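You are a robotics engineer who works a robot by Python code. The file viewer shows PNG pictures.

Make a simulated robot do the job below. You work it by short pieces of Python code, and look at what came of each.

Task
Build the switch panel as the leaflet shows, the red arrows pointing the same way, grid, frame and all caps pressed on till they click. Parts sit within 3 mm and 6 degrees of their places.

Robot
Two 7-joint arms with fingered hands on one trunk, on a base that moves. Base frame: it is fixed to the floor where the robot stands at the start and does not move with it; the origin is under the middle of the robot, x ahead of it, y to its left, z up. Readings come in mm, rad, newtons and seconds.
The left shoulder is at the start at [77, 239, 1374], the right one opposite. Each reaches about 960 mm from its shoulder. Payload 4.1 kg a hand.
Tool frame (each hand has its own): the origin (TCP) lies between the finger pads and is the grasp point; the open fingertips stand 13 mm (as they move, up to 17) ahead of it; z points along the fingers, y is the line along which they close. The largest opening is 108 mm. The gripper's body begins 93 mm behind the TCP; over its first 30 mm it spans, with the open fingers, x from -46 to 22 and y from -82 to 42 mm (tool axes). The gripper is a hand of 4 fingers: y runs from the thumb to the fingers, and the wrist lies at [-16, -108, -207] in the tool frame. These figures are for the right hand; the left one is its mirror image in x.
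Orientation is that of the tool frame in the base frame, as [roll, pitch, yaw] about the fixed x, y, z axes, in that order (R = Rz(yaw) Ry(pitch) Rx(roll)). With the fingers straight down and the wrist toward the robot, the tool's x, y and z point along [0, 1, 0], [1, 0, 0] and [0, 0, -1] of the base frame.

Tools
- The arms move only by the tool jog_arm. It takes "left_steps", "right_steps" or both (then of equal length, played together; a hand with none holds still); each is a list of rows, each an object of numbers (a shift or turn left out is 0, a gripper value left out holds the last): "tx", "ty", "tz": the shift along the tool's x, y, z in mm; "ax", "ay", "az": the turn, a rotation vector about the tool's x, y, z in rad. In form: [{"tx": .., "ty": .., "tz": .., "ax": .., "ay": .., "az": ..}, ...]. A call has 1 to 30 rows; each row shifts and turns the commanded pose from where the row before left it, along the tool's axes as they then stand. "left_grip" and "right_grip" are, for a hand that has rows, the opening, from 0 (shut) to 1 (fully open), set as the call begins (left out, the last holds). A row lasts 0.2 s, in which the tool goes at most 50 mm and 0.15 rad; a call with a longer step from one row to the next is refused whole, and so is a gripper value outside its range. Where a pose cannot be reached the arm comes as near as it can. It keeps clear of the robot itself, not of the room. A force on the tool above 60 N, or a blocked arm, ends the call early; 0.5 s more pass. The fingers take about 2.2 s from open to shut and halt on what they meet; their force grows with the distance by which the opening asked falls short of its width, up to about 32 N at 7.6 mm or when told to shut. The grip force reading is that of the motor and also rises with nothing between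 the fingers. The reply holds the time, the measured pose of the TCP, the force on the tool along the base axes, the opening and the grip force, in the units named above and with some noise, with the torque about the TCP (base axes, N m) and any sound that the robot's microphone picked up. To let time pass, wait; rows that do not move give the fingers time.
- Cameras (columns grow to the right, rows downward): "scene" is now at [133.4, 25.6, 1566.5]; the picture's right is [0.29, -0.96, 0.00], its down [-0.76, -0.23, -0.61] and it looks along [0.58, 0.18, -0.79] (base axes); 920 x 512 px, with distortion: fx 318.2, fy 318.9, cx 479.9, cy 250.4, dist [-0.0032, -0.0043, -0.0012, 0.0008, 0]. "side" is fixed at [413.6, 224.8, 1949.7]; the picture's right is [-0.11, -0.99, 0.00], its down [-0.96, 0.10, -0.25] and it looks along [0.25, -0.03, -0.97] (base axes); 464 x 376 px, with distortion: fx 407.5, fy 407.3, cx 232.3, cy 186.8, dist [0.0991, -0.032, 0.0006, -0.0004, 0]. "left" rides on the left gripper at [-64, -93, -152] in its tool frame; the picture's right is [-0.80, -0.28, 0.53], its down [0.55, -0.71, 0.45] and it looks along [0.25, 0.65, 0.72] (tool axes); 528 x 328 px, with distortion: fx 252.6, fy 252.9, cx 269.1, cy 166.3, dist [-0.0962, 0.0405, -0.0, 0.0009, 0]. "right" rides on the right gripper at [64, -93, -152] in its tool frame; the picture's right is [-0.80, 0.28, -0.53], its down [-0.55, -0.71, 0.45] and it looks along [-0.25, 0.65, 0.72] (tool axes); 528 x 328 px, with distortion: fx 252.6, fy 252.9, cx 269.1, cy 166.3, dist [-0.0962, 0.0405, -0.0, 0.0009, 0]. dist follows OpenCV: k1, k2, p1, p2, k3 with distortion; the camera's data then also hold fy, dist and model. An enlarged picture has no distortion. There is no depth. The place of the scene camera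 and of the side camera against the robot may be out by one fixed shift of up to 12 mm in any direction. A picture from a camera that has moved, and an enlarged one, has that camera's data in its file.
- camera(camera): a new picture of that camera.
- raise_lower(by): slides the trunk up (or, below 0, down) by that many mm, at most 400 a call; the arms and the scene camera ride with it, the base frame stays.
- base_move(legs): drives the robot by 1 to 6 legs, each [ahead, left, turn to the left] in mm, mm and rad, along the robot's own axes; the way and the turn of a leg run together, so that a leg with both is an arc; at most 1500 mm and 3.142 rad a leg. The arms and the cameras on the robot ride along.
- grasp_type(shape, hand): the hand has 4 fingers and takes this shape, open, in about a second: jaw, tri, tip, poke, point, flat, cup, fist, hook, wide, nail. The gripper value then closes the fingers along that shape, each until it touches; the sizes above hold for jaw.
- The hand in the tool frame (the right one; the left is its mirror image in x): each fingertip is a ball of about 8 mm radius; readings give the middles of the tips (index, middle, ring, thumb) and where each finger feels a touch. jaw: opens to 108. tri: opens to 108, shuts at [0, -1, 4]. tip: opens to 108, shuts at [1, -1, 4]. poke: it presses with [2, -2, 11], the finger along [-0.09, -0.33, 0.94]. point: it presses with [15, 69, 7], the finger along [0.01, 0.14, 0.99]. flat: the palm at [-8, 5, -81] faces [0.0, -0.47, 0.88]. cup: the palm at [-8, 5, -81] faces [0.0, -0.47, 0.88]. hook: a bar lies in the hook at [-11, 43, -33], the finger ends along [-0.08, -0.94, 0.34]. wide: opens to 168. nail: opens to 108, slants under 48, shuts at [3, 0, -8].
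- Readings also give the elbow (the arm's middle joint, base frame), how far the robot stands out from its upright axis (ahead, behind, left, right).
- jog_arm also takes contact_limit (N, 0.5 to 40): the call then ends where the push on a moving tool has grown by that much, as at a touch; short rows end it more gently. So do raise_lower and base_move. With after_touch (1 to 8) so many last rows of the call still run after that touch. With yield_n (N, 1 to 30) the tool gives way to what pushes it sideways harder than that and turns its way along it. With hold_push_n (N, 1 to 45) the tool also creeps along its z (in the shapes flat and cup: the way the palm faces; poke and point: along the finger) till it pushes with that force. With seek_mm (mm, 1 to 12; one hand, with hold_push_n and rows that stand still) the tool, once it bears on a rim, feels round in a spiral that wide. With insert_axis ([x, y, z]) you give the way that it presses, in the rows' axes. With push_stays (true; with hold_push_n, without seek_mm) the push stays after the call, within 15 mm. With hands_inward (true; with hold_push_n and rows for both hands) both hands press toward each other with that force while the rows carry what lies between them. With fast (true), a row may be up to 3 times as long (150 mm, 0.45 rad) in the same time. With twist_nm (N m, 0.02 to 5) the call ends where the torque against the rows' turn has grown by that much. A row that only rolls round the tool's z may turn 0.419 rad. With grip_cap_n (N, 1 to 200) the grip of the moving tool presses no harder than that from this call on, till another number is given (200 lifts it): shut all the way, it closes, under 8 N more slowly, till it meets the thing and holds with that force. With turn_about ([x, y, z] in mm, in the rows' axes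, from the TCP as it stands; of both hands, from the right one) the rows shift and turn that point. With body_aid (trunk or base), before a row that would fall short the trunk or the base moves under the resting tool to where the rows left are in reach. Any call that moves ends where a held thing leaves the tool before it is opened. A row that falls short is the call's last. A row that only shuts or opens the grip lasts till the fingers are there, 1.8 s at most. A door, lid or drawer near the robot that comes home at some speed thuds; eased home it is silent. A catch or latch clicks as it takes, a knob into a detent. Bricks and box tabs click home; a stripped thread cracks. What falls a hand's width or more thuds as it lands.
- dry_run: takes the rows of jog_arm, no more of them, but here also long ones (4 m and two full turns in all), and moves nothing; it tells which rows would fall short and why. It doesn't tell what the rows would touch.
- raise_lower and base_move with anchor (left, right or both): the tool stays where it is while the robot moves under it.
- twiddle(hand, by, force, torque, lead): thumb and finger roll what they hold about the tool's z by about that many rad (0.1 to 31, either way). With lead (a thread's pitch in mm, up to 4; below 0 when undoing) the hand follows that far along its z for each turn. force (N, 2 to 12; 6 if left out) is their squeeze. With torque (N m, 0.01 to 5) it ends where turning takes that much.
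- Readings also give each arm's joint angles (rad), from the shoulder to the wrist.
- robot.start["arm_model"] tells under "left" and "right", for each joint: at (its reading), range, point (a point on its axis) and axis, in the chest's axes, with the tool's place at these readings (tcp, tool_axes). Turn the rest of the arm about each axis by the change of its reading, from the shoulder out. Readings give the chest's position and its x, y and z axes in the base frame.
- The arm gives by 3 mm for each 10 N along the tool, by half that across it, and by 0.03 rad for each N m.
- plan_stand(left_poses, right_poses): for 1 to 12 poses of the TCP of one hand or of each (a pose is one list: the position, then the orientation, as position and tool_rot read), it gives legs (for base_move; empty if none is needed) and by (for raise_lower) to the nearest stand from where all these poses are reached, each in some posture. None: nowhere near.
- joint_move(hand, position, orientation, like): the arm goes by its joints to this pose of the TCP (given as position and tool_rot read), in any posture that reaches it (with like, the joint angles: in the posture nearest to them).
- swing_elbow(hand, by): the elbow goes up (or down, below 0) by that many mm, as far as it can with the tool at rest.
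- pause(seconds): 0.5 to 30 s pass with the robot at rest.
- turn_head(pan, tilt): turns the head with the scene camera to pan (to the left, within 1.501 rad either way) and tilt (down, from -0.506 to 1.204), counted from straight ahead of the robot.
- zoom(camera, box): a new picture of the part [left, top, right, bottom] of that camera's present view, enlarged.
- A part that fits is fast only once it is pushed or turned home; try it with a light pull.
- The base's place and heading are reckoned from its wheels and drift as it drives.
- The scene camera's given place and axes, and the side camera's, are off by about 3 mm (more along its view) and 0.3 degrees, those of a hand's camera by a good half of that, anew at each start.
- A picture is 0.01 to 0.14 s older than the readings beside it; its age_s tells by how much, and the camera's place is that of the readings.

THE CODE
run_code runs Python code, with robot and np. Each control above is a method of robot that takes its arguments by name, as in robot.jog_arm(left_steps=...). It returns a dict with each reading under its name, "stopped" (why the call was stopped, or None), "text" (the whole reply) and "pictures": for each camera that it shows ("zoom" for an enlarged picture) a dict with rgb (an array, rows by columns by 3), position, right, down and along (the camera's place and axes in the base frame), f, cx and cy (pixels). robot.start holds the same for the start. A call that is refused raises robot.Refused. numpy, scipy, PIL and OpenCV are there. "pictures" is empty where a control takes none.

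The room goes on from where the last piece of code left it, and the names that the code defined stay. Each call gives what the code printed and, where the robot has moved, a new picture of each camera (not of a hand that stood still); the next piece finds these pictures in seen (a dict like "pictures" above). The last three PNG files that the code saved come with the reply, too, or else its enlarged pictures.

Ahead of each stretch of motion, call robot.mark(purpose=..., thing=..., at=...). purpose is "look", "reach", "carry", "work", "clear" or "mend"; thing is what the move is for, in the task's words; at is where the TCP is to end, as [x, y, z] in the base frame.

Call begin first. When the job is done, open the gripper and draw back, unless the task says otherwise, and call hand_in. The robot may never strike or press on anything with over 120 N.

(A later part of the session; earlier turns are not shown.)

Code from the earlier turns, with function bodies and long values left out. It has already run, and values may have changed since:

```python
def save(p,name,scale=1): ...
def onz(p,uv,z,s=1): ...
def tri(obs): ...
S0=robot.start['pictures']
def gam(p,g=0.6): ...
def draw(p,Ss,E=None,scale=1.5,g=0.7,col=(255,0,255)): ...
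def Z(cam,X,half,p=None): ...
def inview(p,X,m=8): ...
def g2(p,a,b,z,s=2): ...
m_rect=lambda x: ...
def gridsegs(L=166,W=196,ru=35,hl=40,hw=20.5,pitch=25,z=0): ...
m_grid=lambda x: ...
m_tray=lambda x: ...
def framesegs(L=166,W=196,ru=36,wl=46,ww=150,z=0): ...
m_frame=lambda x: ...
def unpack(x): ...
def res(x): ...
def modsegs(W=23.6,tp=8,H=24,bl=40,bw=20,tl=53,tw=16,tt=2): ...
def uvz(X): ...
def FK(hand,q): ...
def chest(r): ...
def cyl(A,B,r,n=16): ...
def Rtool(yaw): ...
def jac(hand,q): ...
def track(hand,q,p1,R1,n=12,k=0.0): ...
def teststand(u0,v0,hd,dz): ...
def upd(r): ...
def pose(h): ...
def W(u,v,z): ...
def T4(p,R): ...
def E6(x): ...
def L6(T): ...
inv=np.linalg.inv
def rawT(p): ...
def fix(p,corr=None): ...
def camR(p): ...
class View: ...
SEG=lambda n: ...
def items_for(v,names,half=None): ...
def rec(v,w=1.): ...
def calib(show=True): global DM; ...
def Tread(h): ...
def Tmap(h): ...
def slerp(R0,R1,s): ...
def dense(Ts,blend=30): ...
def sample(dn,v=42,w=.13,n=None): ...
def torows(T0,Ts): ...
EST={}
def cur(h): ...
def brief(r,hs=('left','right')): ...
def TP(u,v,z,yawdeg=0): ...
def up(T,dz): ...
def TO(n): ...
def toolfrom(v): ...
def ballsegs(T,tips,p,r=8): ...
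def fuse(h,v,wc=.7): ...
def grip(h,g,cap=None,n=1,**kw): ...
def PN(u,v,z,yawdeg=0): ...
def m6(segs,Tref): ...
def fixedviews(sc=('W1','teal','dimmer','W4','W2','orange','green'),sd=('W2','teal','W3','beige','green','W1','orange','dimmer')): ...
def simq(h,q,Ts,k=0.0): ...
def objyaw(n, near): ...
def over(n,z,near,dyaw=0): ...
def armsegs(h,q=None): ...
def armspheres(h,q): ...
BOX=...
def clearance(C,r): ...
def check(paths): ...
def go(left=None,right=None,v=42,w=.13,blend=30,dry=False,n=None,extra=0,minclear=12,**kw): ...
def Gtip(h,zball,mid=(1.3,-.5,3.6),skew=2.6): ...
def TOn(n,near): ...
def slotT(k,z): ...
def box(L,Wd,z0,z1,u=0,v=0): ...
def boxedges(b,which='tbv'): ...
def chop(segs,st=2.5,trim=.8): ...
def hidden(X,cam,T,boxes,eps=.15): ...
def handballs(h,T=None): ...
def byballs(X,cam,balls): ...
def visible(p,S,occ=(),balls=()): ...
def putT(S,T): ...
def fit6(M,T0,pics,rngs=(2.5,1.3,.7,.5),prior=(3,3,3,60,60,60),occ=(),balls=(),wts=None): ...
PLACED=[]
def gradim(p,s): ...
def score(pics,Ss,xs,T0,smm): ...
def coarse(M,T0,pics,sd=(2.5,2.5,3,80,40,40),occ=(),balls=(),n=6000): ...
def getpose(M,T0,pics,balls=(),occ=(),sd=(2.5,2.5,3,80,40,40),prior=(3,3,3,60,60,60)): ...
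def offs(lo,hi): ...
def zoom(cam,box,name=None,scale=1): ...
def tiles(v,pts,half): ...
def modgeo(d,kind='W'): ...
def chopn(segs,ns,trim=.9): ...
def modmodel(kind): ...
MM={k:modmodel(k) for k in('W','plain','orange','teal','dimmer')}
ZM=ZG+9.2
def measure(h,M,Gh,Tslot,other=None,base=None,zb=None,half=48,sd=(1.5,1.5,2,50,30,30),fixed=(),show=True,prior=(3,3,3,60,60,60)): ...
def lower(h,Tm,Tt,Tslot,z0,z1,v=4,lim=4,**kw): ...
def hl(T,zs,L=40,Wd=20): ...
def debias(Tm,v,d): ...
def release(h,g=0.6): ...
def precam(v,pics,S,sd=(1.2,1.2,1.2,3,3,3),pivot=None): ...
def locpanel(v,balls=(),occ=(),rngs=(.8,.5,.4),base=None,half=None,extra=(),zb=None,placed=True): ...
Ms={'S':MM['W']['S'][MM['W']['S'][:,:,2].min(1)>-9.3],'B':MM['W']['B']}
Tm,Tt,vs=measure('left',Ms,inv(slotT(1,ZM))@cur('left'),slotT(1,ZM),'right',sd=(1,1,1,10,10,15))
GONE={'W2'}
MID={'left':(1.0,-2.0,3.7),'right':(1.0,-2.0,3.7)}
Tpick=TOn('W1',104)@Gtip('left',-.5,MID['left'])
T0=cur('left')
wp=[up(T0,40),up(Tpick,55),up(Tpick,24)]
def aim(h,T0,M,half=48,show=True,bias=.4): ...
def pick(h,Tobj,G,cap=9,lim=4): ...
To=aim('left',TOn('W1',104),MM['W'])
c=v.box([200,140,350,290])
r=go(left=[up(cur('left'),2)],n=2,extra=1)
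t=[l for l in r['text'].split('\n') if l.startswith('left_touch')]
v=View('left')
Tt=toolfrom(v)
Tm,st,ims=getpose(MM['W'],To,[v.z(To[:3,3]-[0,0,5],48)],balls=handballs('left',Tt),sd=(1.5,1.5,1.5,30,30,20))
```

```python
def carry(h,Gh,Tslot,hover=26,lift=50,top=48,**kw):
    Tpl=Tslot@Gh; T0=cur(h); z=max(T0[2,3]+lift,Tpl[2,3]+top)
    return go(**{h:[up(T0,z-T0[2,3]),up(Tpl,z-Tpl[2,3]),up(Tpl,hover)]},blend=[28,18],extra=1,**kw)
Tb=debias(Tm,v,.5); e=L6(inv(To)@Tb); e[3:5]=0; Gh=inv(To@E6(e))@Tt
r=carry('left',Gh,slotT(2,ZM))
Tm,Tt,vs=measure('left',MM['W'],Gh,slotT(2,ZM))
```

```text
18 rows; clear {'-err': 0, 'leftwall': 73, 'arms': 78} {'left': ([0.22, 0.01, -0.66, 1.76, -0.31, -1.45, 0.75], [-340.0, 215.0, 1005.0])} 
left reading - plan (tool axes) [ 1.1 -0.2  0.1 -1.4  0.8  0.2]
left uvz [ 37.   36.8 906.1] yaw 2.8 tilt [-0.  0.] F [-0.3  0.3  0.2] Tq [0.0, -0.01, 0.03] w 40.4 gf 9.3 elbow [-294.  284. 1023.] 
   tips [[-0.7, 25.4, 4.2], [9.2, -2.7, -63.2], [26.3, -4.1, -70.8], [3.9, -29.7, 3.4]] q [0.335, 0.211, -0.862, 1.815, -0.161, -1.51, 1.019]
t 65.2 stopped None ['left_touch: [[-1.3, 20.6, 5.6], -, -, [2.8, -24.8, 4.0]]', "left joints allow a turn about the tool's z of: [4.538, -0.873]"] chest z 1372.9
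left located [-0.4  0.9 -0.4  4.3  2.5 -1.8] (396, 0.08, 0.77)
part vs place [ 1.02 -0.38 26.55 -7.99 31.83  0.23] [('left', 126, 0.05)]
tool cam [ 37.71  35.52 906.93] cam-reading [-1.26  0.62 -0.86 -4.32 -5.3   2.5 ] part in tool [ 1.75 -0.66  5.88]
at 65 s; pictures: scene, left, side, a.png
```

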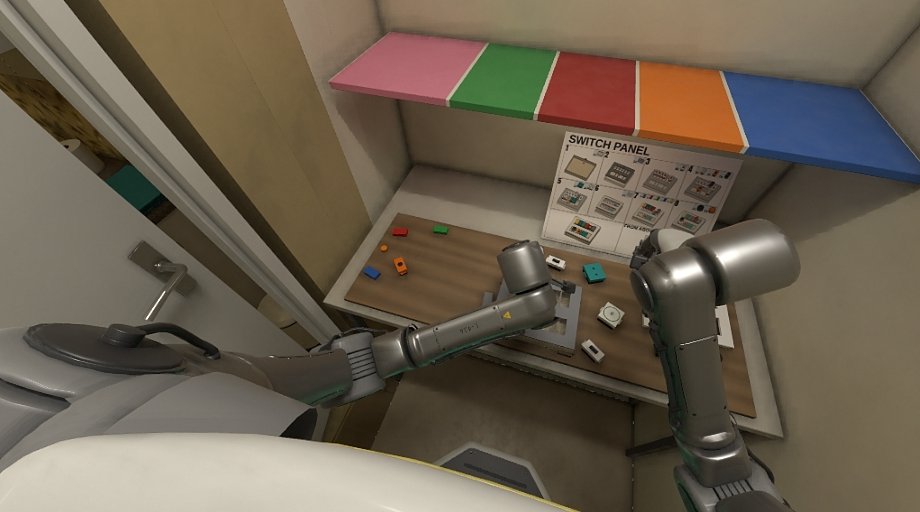

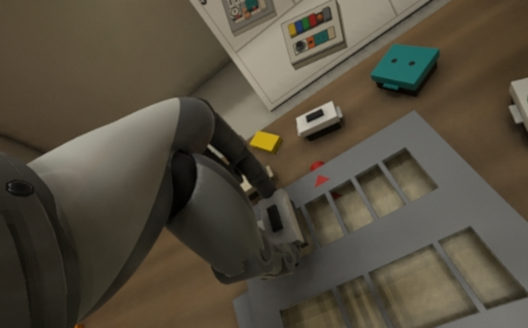

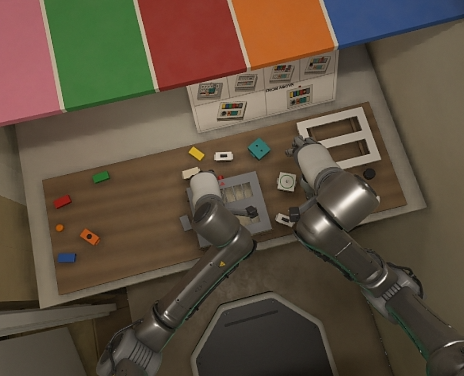

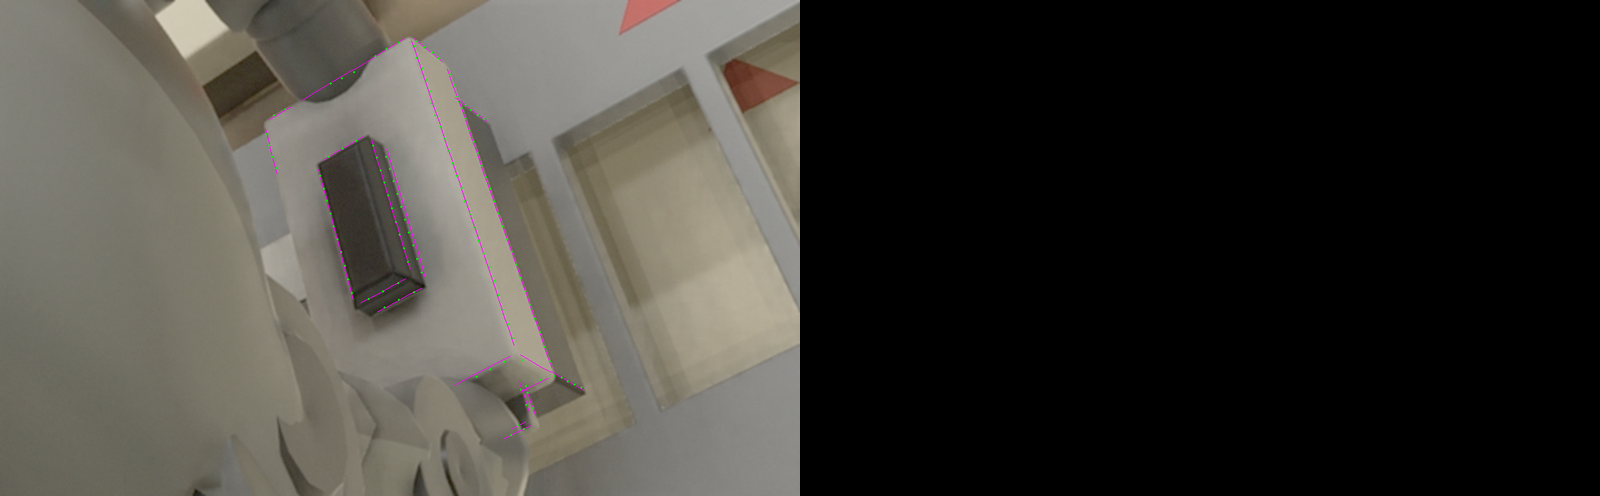

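```python
Tm2,Tt2,vs2=measure('left',MM['W'],inv(Tm)@Tt,slotT(2,ZM),'right')
Tb=debias(Tm,vs[0],.2)
r,Gh=lower('left',Tb,Tt,slotT(2,ZM),21,1.5,v=5,lim=5)
print('drop',Tt[2,3]-Tmap('left')[2,3])
```

```text
left located [-0.4  0.8 -0.4  4.   2.5 -1.6] (397, 0.09, 0.75)
right located [-0.8  0.7  0.7  1.9  2.6 -0.2] (384, 0.08, 0.88)
part vs place [ 0.44 -0.74 27.3  -9.61 37.38  3.66] [('left', 125, 0.08), ('right', 118, 0.11)]
tool cam [ 37.72  35.53 906.95] cam-reading [-1.26  0.62 -0.88 -4.05 -5.11  2.49] part in tool [ 1.41 -1.26  5.14]
left reading - plan (tool axes) [ 1.5 -2.8  1.3  5.3  5.9 -2.5]
left uvz [ 33.6  37.2 880.7] yaw 2.8 tilt [0.03 0.01] F [ 0.7 -0.6  0. ] Tq [0.02, -0.01, -0.01] w 39.9 gf 9.2 elbow [-307.  289. 1018.] 
   tips [[-0.7, 25.4, 4.2], [9.2, -2.7, -63.2], [26.3, -4.1, -70.8], [1.9, -30.3, 3.0]] q [0.312, 0.223, -0.897, 1.763, -0.211, -1.429, 1.063]
t 67.0 stopped None ['left_touch: [[0.1, 21.9, 5.5], -, -, [2.5, -23.2, 3.7]]', "left joints allow a turn about the tool's z of: [4.712, -0.873]"] chest z 1373.4
drop 26.251899749830045
at 67 s; pictures: scene, left, side, a.png
```

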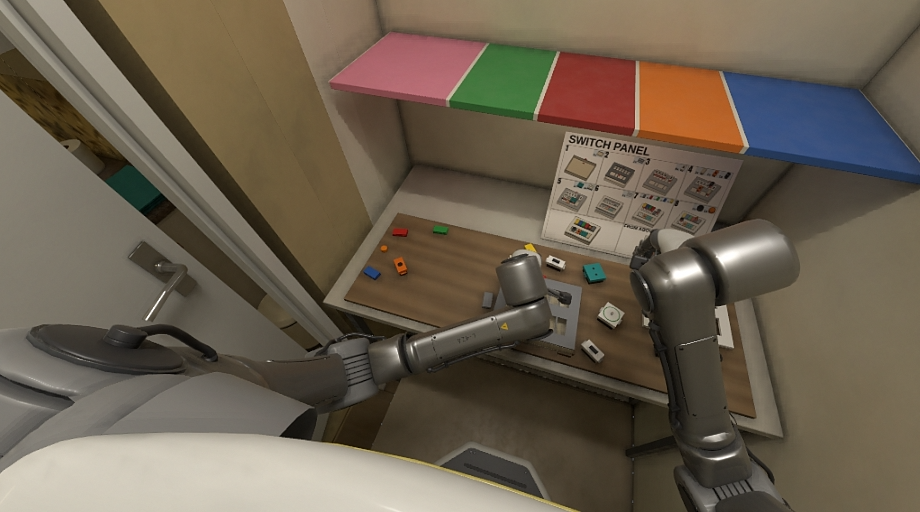

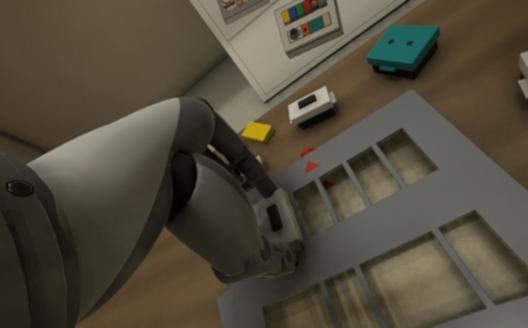

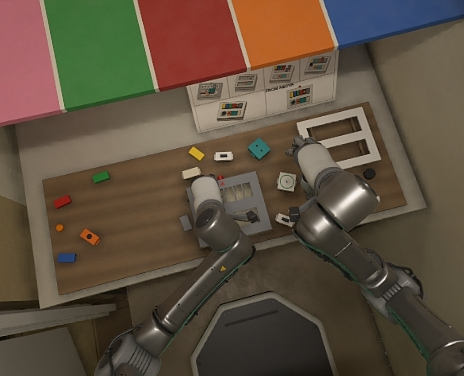

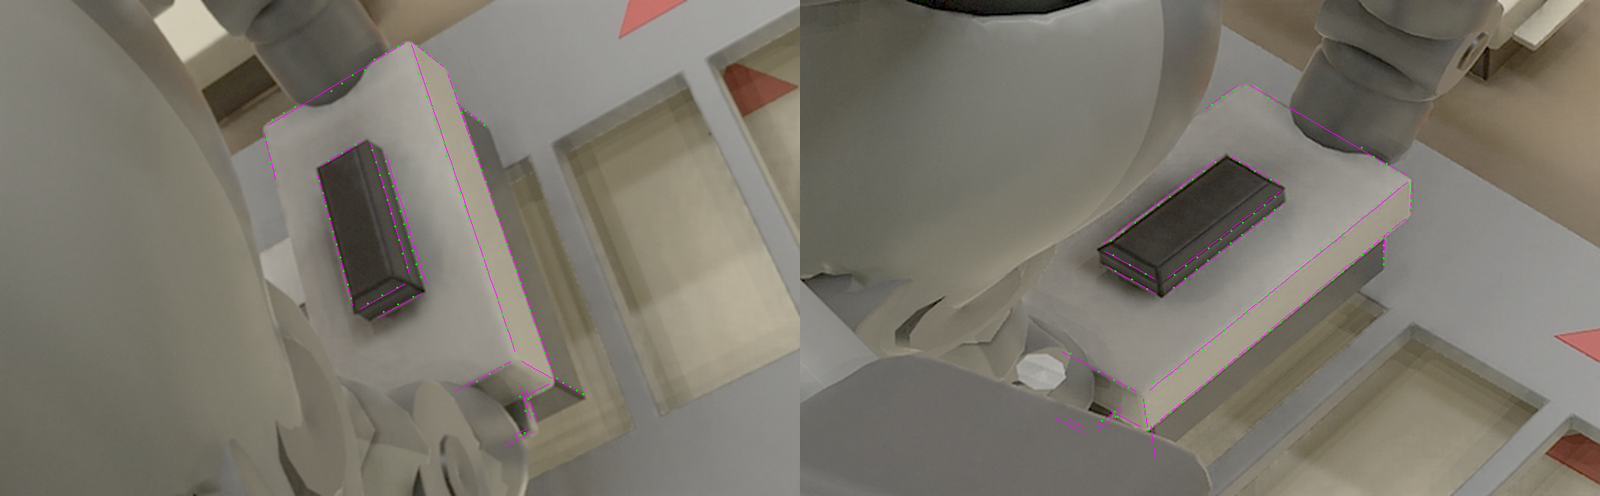

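```python
robot.mark(purpose='clear',thing='white switch module',at=up(cur('left'),25)[:3,3].round().tolist())
r=release('left')
VS=View('scene'); fs=fix(VS.full); VD=View('side')
print('leaflet top',[uvz(tri([(fs,(566,131),1),(fix(S0['scene']),(479,97),1)])[0])], uvz(onz(fs,(541,238),826)))
Tpick=TOn('W3',-101)@Gtip('left',1.8,MID['left'])
T0=cur('left'); wp=[up(T0,32),up(Tpick,48),up(Tpick,22)]
go(left=wp,dry=True,blend=[18,15])
Tm,Tt,vs=measure('left',Ms,inv(slotT(2,ZM))@cur('left'),slotT(2,ZM),None,sd=(1,1,1,10,10,15))
```

```text
left uvz [ 34.4  36.8 884.4] yaw 2.8 tilt [0.03 0.01] F [0.2 0.2 0.2] Tq [0.01, -0.02, -0.03] w 66.8 gf 0.0 elbow [-307.  289. 1018.] 
   tips [[0.2, 39.9, 3.7], [9.4, -3.9, -51.8], [27.4, -7.6, -60.2], [4.1, -40.6, 3.0]] q [0.312, 0.222, -0.897, 1.766, -0.209, -1.435, 1.061]
t 69.0 stopped None ["left joints allow a turn about the tool's z of: [4.712, -0.873]"] chest z 1373.4
leaflet top [array([ 392.15,   30.5 , 1086.01])] [245.54  28.94 826.  ]
17 rows; clear {'-err': 0, 'shelf': 19, 'leaflet': 8} {'left': ([1.01, 0.28, -1.04, 0.98, 1.59, -1.06, -1.11], [-97.0, 254.0, 1192.0])} 
left located [ 0.5  0.8  0.5  4.5  3.3 -1.2] (416, 0.1, 0.78)
part vs place [  0.14   0.78  -0.6    1.27 -11.7   -2.78] [('left', 137, 0.05)]
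tool cam [ 36.11  36.41 883.58] cam-reading [-0.44  1.67  0.84 -0.83 -1.86  1.37] part in tool [ 1.9  -0.21  9.7 ]
at 69 s; pictures: scene, left, side, a.png
```

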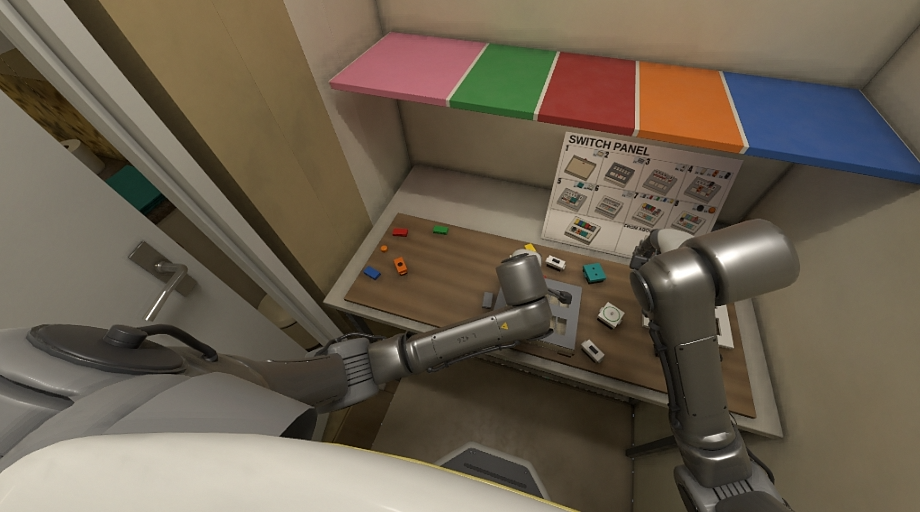

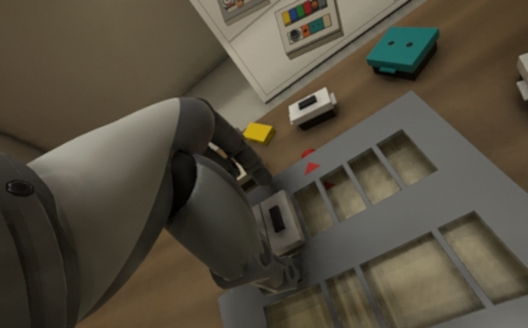

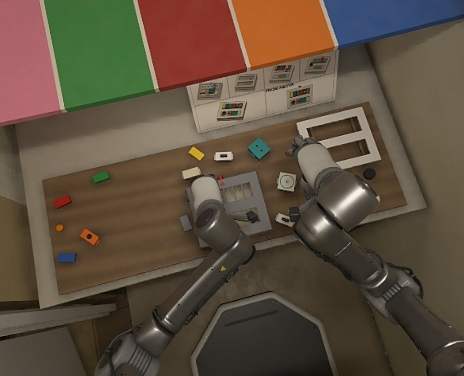

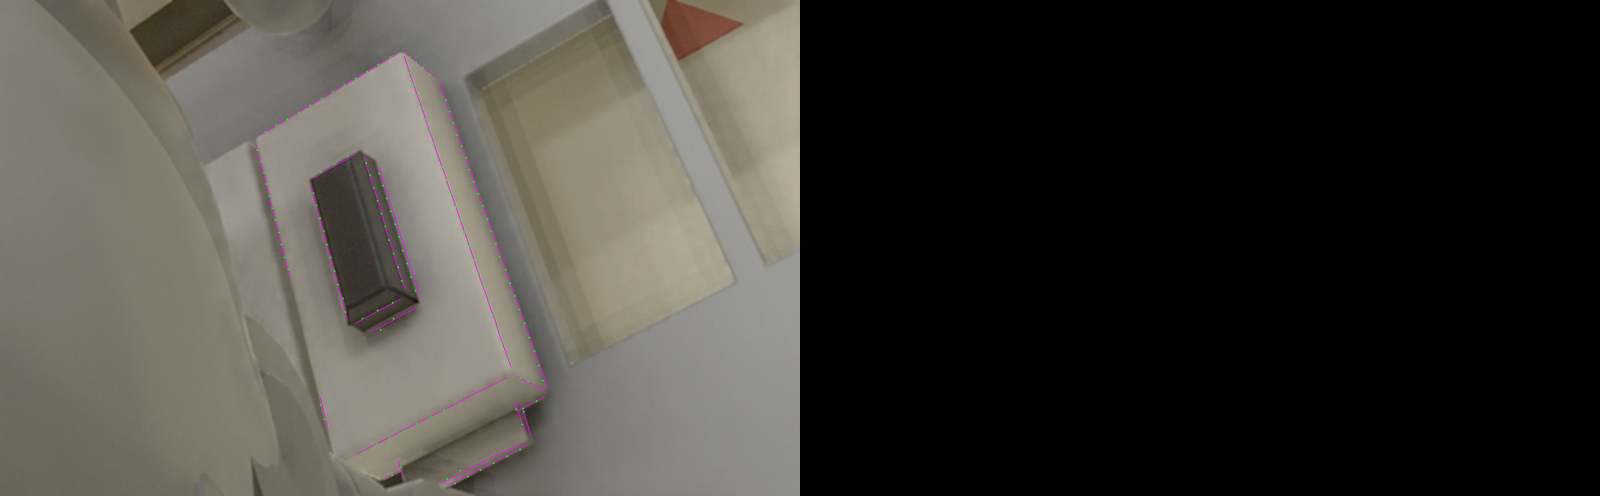

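```python
rec(vs[0]); PLACED.append((slotT(2,ZM)@E6([-.2,.45,0,0,0,-3]),Ms)); GONE.add('W1')
del BOX['leaflet']
for i,z in enumerate(range(820,1090,30)): BOX['leaflet%d'%i]=([241+(z-826)*.565,-392,z],[420,36,z+30])
BOX['shelf']=([172,-540,1212],[480,540,1240])
robot.mark(purpose='reach',thing='white switch module',at=Tpick[:3,3].round().tolist())
T0=cur('left'); wp=[up(T0,26),up(Tpick,42),up(Tpick,22)]
r=go(left=wp,blend=[14,12],extra=1)
To=aim('left',TOn('W3',-101),MM['W'],bias=0)
```

```text
17 rows; clear {'-err': 0, 'shelf': 30} {'left': ([1.01, 0.28, -1.05, 0.98, 1.6, -1.06, -1.11], [-96.0, 255.0, 1193.0])} 
left reading - plan (tool axes) [ 1.5 -0.3  0.5 -4.3 -1.   0.6]
left uvz [150.1 -25.8 882.9] yaw -99.0 tilt [-0. -0.] F [-0.1  0.2 -0.7] Tq [0.01, 0.02, 0.0] w 66.9 gf 0.1 elbow [ -99.  262. 1188.] 
   tips [[0.2, 39.9, 3.7], [9.4, -3.9, -51.8], [27.4, -7.6, -60.2], [4.1, -40.6, 3.0]] q [1.0, 0.288, -1.037, 1.014, 1.583, -1.065, -1.091]
t 72.8 stopped None ["left joints allow a turn about the tool's z of: [0.349, -2.443]"] chest z 1373.3
part seen - map [-0.5  1.   0.3 -0.1  0.5  2.8] [('left', 170, 0.05)] cam-reading [ 1.5 -0.2 -0.8 -0.7  1.1 -0.3]
at 73 s; pictures: scene, left, side, b.png
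```

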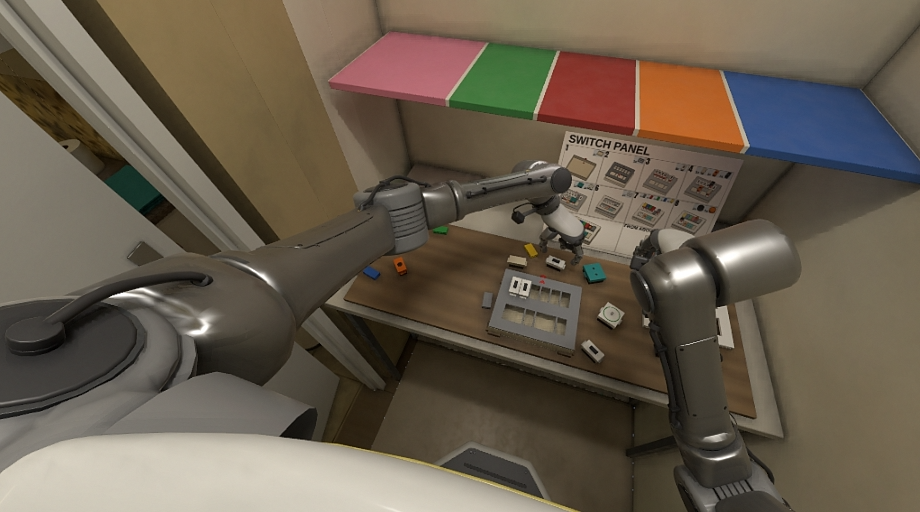

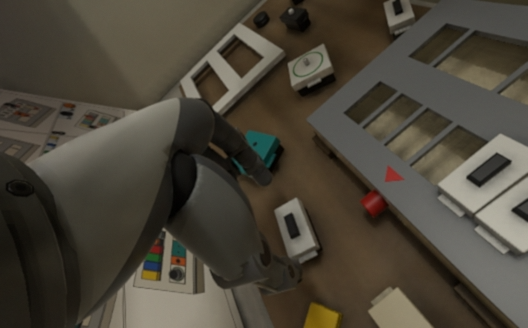

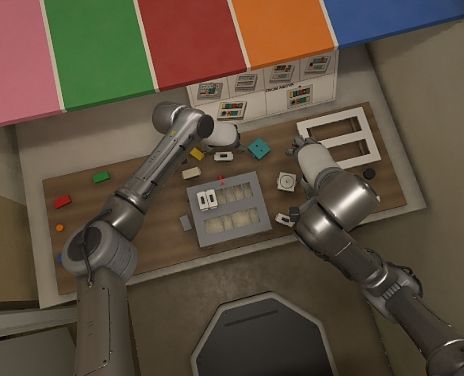

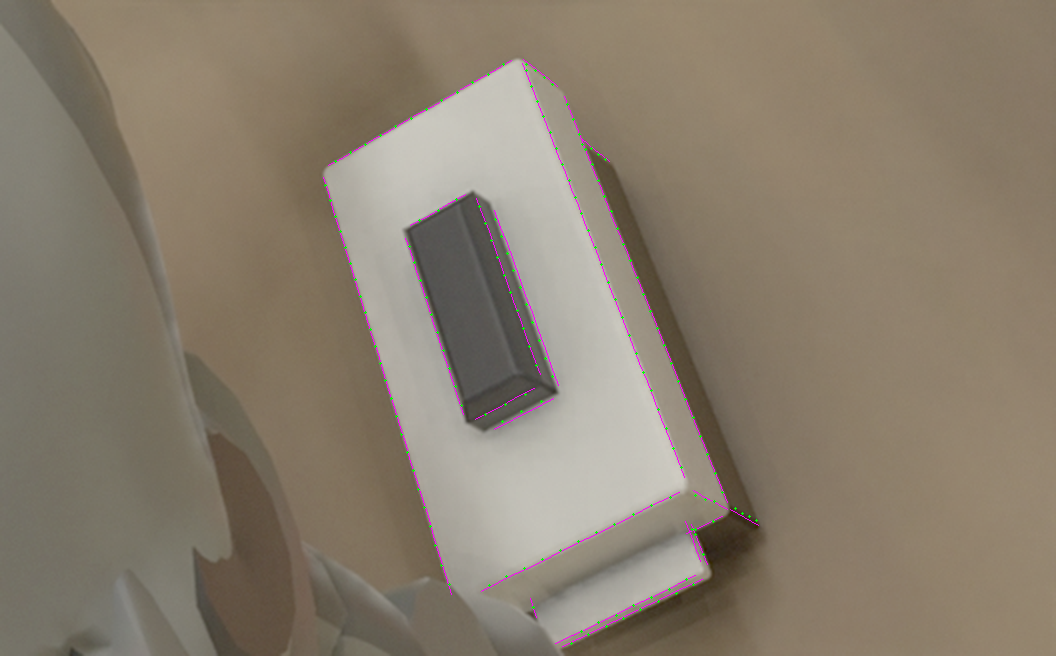

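```python
MID['left']=(1.2,-1.3,3.7)
def inhand(h,To,M,half=48):
    v=View(h); Tt=toolfrom(v); Tm,st,ims=getpose(M,To,[v.z(To[:3,3]-[0,0,5],half)],balls=handballs(h,Tt),sd=(1.5,1.5,1.2,25,25,20),prior=(3,3,1,30,30,40))
    print('moved by the grip',L6(inv(To)@Tm).round(1),'part in tool',(inv(Tt)@Tm)[:3,3],st); save(ims[0],'b.png'); EST[h]=Tt
    return inv(Tm)@Tt
def touches(r,h):
    l=[l for l in r['text'].split('\n') if l.startswith(h+'_touch')]
    if not l: return None
    return eval(l[0].split(':',1)[1].replace('-,','None,').replace('-]','None]'))
r=pick('left',To,Gtip('left',1.8,MID['left']))
Gh=inhand('left',To,MM['W']); t=touches(r,'left'); print(t)
```

```text
left reading - plan (tool axes) [-3.6  0.4  1.3  7.8  3.1  4.3]
left uvz [145.9 -24.7 860.4] yaw -99.0 tilt [0.   0.01] F [ 0.4 -0.4 -0.6] Tq [0.04, -0.04, -0.01] w 66.9 gf 0.1 elbow [-104.  252. 1181.] 
   tips [[0.2, 39.9, 3.7], [9.4, -3.9, -51.8], [27.4, -7.6, -60.2], [4.1, -40.6, 3.0]] q [0.983, 0.26, -1.044, 0.963, 1.567, -1.047, -1.127]
t 75.0 stopped None ["left joints allow a turn about the tool's z of: [0.175, -2.443]"] chest z 1373.3
left uvz [146.1 -24.5 860.5] yaw -98.9 tilt [0.   0.01] F [ 1.  -0.7  1.1] Tq [-0.03, -0.01, -0.01] w 40.6 gf 8.9 elbow [-101.  252. 1182.] 
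   tips [[-0.7, 24.4, 4.0], [9.0, -3.9, -55.7], [27.4, -8.0, -63.6], [3.1, -32.4, 3.4]] q [0.984, 0.26, -1.042, 0.963, 1.569, -1.047, -1.127]
t 76.9 stopped None ['left_mean force: [0.12, -0.21, 0.22]', 'left_touch: [[-0.1, 20.2, 5.0], -, -, [2.3, -25.4, 2.9]]', 'right_mean force: [0.11, 0.05, 0.0]', "left joints allow a turn about the tool's z of: [0.175, -2.443]"] chest z 1373.3
moved by the grip [ -1.6  -2.1  -0.2   8.8  15.  -10.5] part in tool [ 2.03 -3.02  5.45] [('left', 129, 0.05)]
[[-0.1, 20.2, 5.0], None, None, [2.3, -25.4, 2.9]]
at 77 s; pictures: scene, left, side, b.png
```

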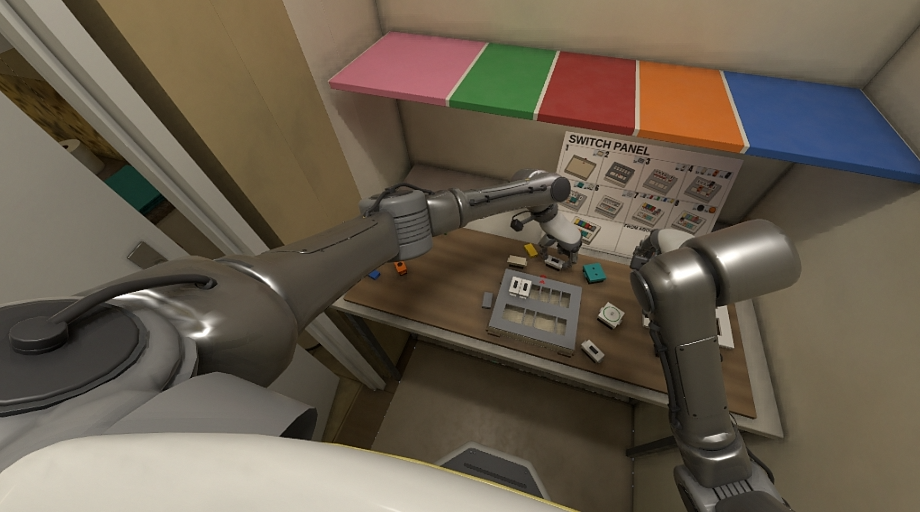

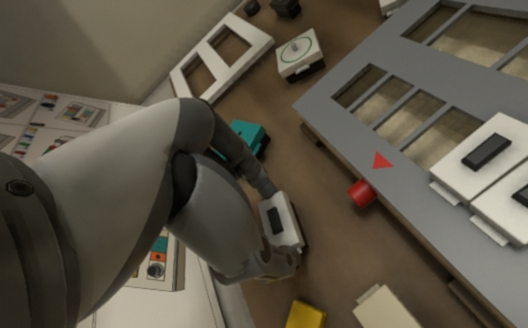

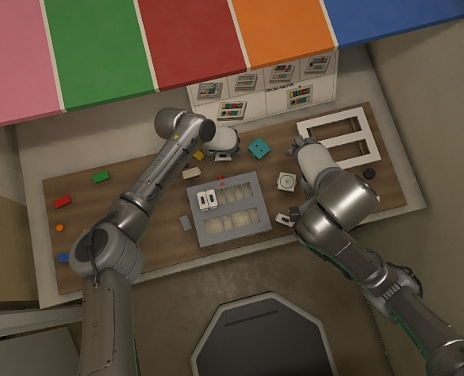

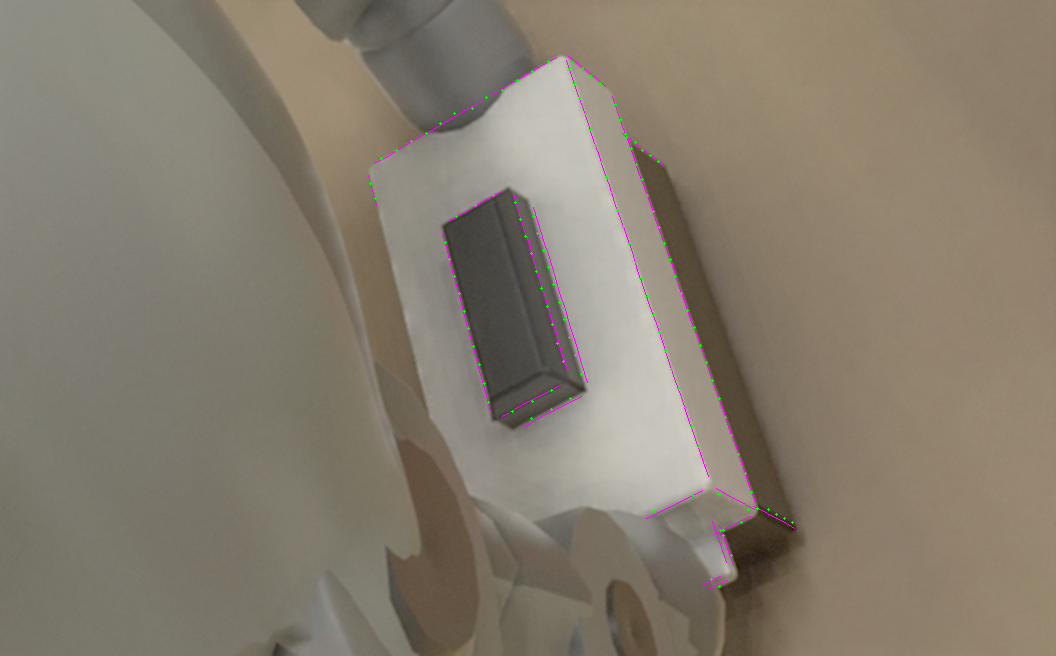

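```python
robot.mark(purpose='carry',thing='white switch module',at=W(38,12.5,881).round().tolist())
Tpl=slotT(3,ZM)@Gh; T0=cur('left')
r=go(left=[up(T0,46),up(Tpl,44),up(Tpl,24)],blend=[20,14],extra=1)
Tm,Tt,vs=measure('left',MM['W'],Gh,slotT(3,ZM))
```

```text
17 rows; clear {'-err': 0, 'shelf': 26, 'leaflet0': 79, 'arms': 65} {'left': ([0.41, 0.23, -0.95, 1.77, -0.13, -1.5, 1.14], [-270.0, 284.0, 1034.0])} 
left reading - plan (tool axes) [-2.4  1.2  0.4  1.6 -3.3 -1.3]
left uvz [ 40.4   8.5 903.6] yaw 3.0 tilt [ 0.01 -0.01] F [0.3 0.2 0. ] Tq [0.01, 0.0, -0.01] w 39.0 gf 8.5 elbow [-269.  288. 1036.] 
   tips [[1.1, 24.1, 4.0], [8.9, -3.4, -62.2], [27.1, -4.1, -71.3], [3.1, -32.4, 3.4]] q [0.415, 0.234, -0.97, 1.773, -0.12, -1.506, 1.161]
t 81.8 stopped None ['left_touch: [[0.6, 19.0, 4.6], -, -, [3.3, -25.5, 2.7]]', "left joints allow a turn about the tool's z of: [4.014, -0.873]"] chest z 1374.3
left located [ 0.7  0.3 -0.4 -1.5 -1.   1.1] (428, 0.13, 0.75)
part vs place [  1.91  -1.88  22.07 -18.05  21.77  12.54] [('left', 120, 0.07)]
tool cam [ 40.45   8.37 903.41] cam-reading [-0.11  0.07  0.24  0.42  1.69 -2.43] part in tool [ 2.55 -2.49  6.8 ]
at 82 s; pictures: scene, left, side, a.png
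```

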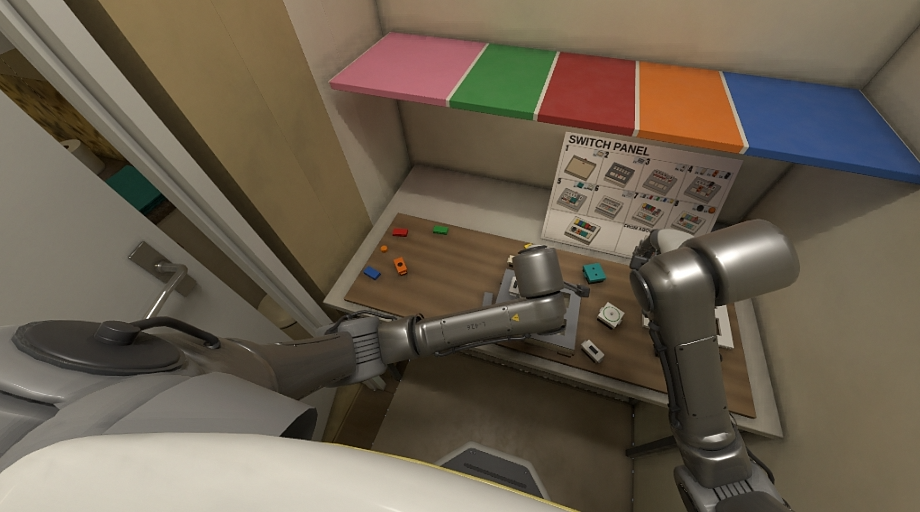

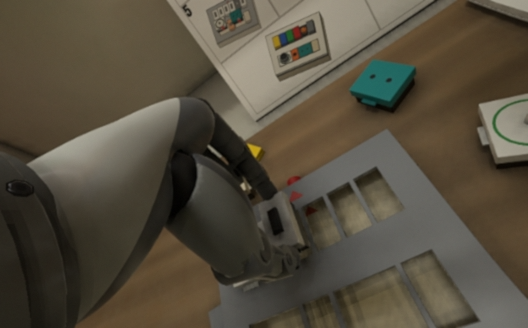

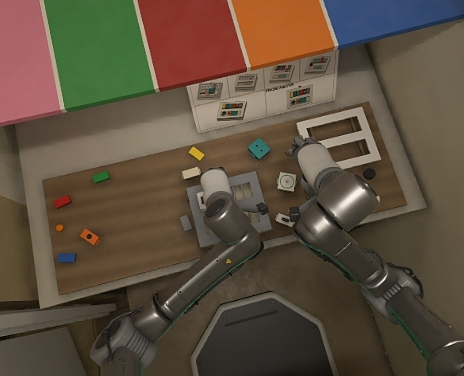

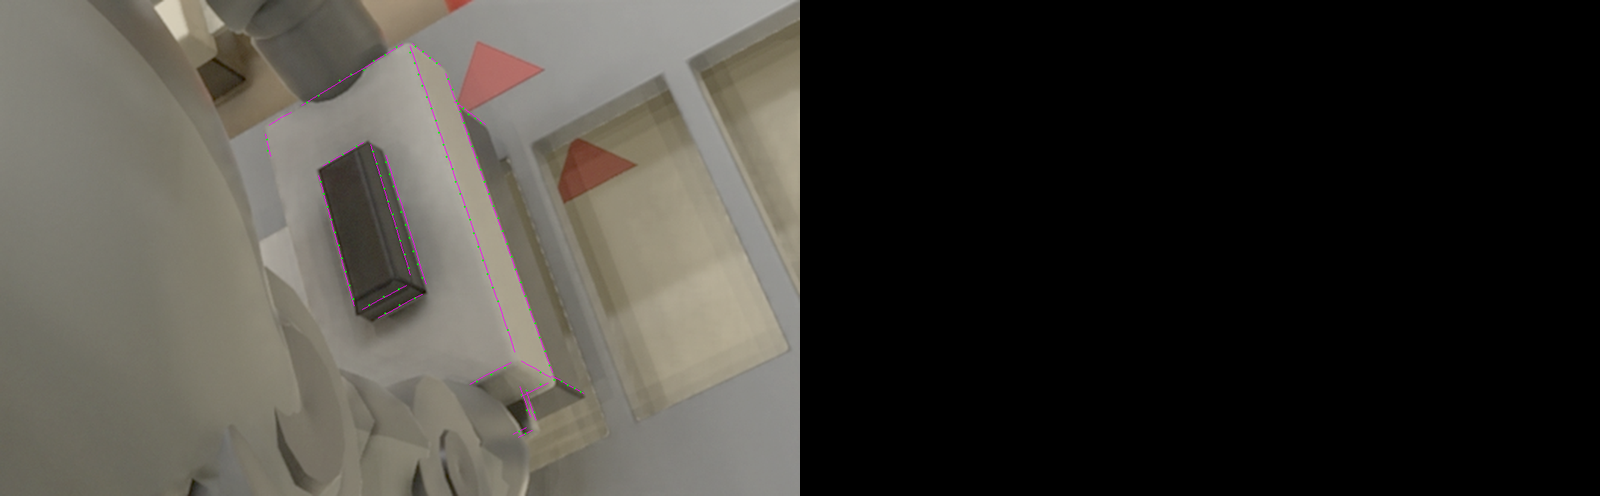

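```python
def foot(Tslot,Tm,H=24): return (inv(Tslot)@Tm@[0,0,-H,1])[:3]
def insert(h,M,Tm,Tt,Tslot,zmid=18,z1=1.5,zprior=None,**kw):
    Gh=inv(Tm)@Tt; EST[h]=Tt.copy(); Tp=Tslot@Gh
    r=go(**{h:[up(Tp,zmid)]},v=4,w=.02,extra=1)
    Tm,Tt,vs=measure(h,M,Gh,Tslot,**kw)
    # weigh the depth with the earlier sight of the same grip
    d=(inv(Tt)@Tm)[:3,3]-inv(Gh)[:3,3]; ry=inv(Tt)[:3,:3]@(Tm[:3,3]-fix(vs[0].full)['position']); ry/=np.linalg.norm(ry)
    Tm=debias(Tm,vs[0],-.5*d@ry); f=foot(Tslot,Tm); print('foot',f,'rot',L6(inv(Tslot)@Tm)[3:])
    return Tm,Tt,vs
def slide(h,Tm,Tt,Tslot,z1=1.5,lim=5,H=24):
    f=foot(Tslot,Tm,H); e=L6(inv(Tslot)@Tm); EST[h]=Tt.copy(); Rs=Tslot[:3,:3]
    A=Tt.copy(); A[:3,3]+=Rs@[-f[0],-f[1],-.5]; B=Tt.copy(); B[:3,3]+=Rs@[-(f[0]+e[0])/2,-(f[1]+e[1])/2,z1-e[2]]
    z0=Tmap(h)[2,3]; r=go(**{h:[A,B]},v=5,blend=.5,contact_limit=lim); print('went down',round(z0-Tmap(h)[2,3],1),'of',round(e[2]-z1,1)); return r
Tm,Tt,vs=insert('left',MM['W'],debias(Tm,vs[0],-.6),Tt,slotT(3,ZM))
r=slide('left',Tm,Tt,slotT(3,ZM))
```

```text
left reading - plan (tool axes) [ 1.4 -1.6  0.5  6.2 -5.7 -0.2]
left uvz [ 37.   11.6 898.3] yaw 2.4 tilt [0.02 0.  ] F [-0.3  0.7 -0.2] Tq [0.02, -0.01, -0.01] w 39.0 gf 8.9 elbow [-275.  290. 1033.] 
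   tips [[1.1, 24.1, 4.0], [8.9, -3.4, -62.2], [27.1, -4.1, -71.3], [3.1, -32.4, 3.4]] q [0.405, 0.243, -0.986, 1.773, -0.147, -1.492, 1.162]
t 83.3 stopped None ['left_touch: [[0.1, 19.3, 5.1], -, -, [2.9, -25.6, 3.3]]', "left joints allow a turn about the tool's z of: [4.014, -0.873]"] chest z 1374.3
left located [-0.5  0.8 -1.  -3.6 -1.6 -0.9] (411, 0.1, 0.73)
part vs place [-0.4   1.17 17.64 -0.78  3.29  2.42] [('left', 121, 0.08)]
tool cam [ 38.04  11.31 898.96] cam-reading [-0.34  1.05 -0.59 -1.38  2.28 -3.87] part in tool [ 2.54 -2.52  6.78]
foot [-0.61  1.05 -6.14] rot [-0.78  3.29  2.42]
left reading - plan (tool axes) [ 0.9 -1.5  0.5 -5.6  1.7  3. ]
left uvz [ 37.1  11.1 882. ] yaw 2.4 tilt [0.03 0.01] F [-0.2 -0.1 -0.2] Tq [0.02, 0.0, 0.01] w 39.0 gf 8.7 elbow [-276.  290. 1032.] 
   tips [[1.1, 24.1, 4.0], [8.9, -3.4, -62.2], [27.1, -4.1, -71.3], [3.1, -32.4, 3.4]] q [0.401, 0.246, -1.009, 1.731, -0.162, -1.449, 1.189]
t 85.0 stopped None ['left_touch: [[0.0, 19.0, 5.1], -, -, [2.7, -26.7, 2.4]]', "left joints allow a turn about the tool's z of: [4.014, -0.873]"] chest z 1374.3
went down 16.3 of 16.4
at 85 s; pictures: scene, left, side, a.png
```

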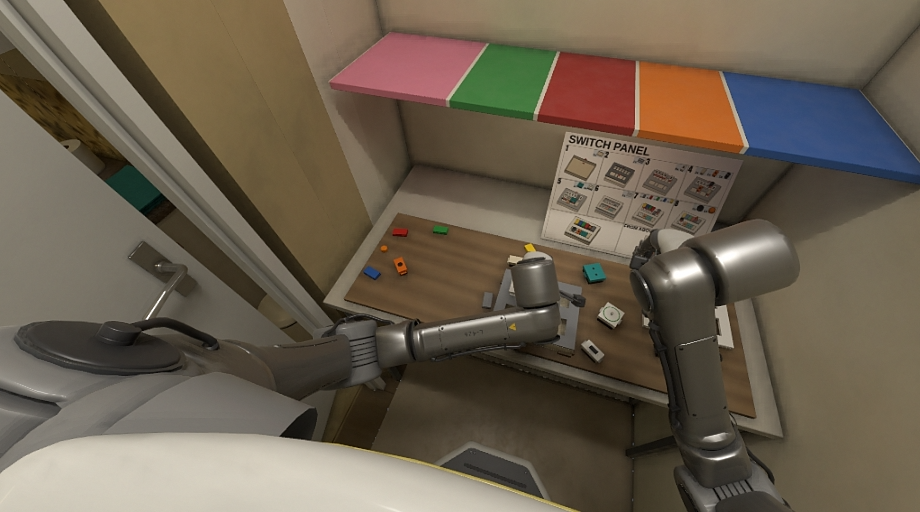

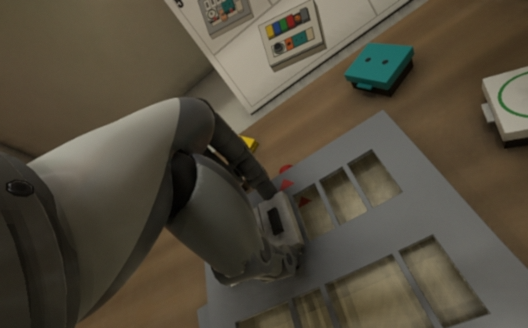

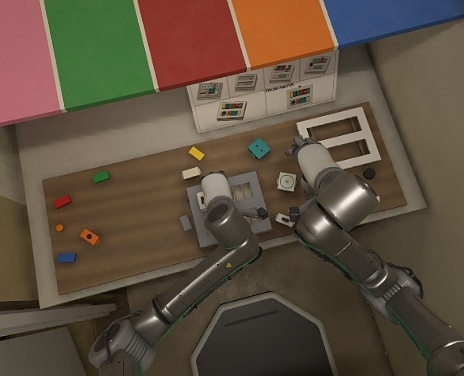

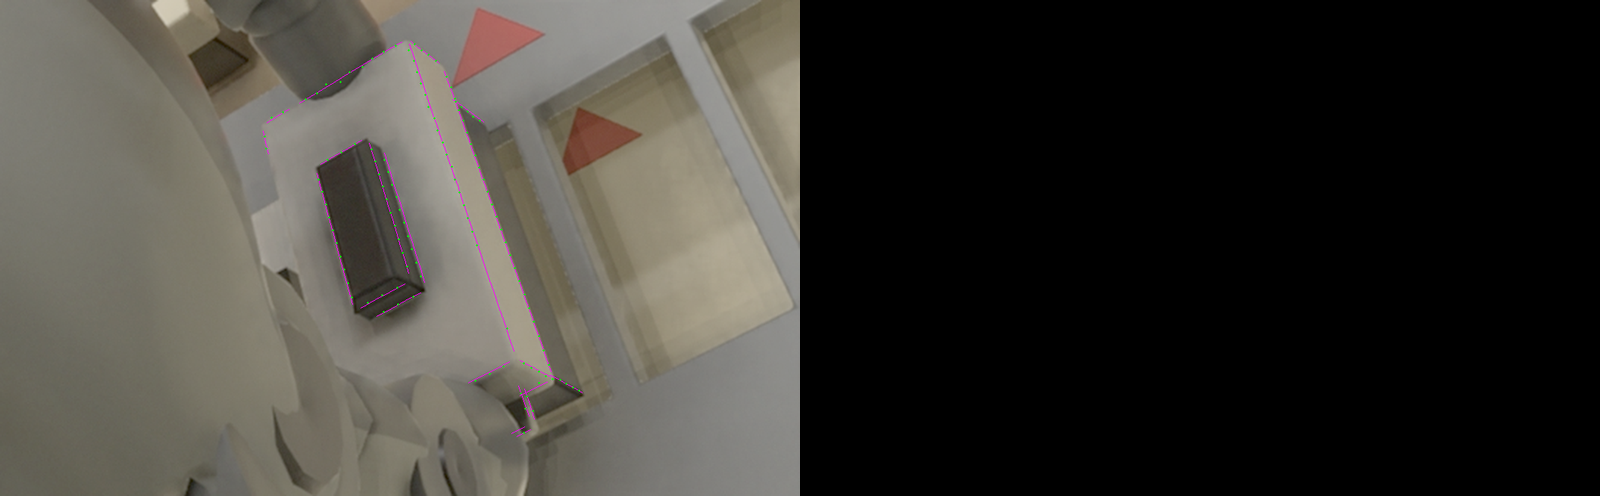

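```python
rec(vs[0])
robot.mark(purpose='clear',thing='white switch module',at=up(cur('left'),25)[:3,3].round().tolist())
r=release('left'); GONE.add('W3')
PLACED.append((slotT(3,ZM),Ms))
MID['right']=(1.2,-1.3,3.7)
TpL=TOn('orange',43)@Gtip('left',1.8,MID['left']); TpR=TOn('W4',54)@Gtip('right',1.8,MID['right'])
robot.mark(purpose='reach',thing='white switch module',at=TpR[:3,3].round().tolist())
r=upd(robot.grasp_type(shape='tip',hand='right')); brief(r,['right'])
wl=[up(cur('left'),36),up(TpL,50),up(TpL,24)]; wr=[up(TpR,75),up(TpR,24)]
go(left=wl,right=wr,dry=True,blend=20)
```

```text
left uvz [ 38.1  11.  883.7] yaw 2.4 tilt [0.03 0.01] F [-0.1 -0.5  0. ] Tq [0.01, -0.04, 0.0] w 67.7 gf 0.1 elbow [-276.  290. 1032.] 
   tips [[0.5, 39.9, 5.0], [9.7, -3.7, -50.7], [26.5, -7.4, -59.2], [4.3, -39.1, 2.8]] q [0.401, 0.244, -1.007, 1.735, -0.162, -1.454, 1.189]
t 86.9 stopped None ["left joints allow a turn about the tool's z of: [4.014, -0.873]"] chest z 1374.3
right uvz [ -13.  -162.1 1074.2] yaw -0.1 tilt [-0.  0.] F [-0.2 -0.3 -0.3] Tq [0.0, 0.01, 0.0] w 100.1 gf 0.1 elbow [-303. -290. 1020.] 
   tips [[0.5, 61.1, 2.5], [-9.7, -2.9, -45.2], [-27.1, -8.0, -56.3], [-7.1, -60.3, 1.2]] q [0.297, 0.187, -0.469, 2.361, -0.047, -1.977, 0.56]
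t 87.8 stopped None [] chest z 1374.3
12 rows; clear {'-err': 0, 'rightwall': 31, 'arms': 67} {'left': ([0.1, 0.57, -0.46, 1.86, -0.07, -1.52, 1.35], [-378.0, 428.0, 1050.0]), 'right': ([0.06, 0.54, -0.63, 2.16, 0.52, -1.19, -0.07], [-401.0, -422.0, 1037.0])}
at 89 s; pictures: scene, right, left, side
```

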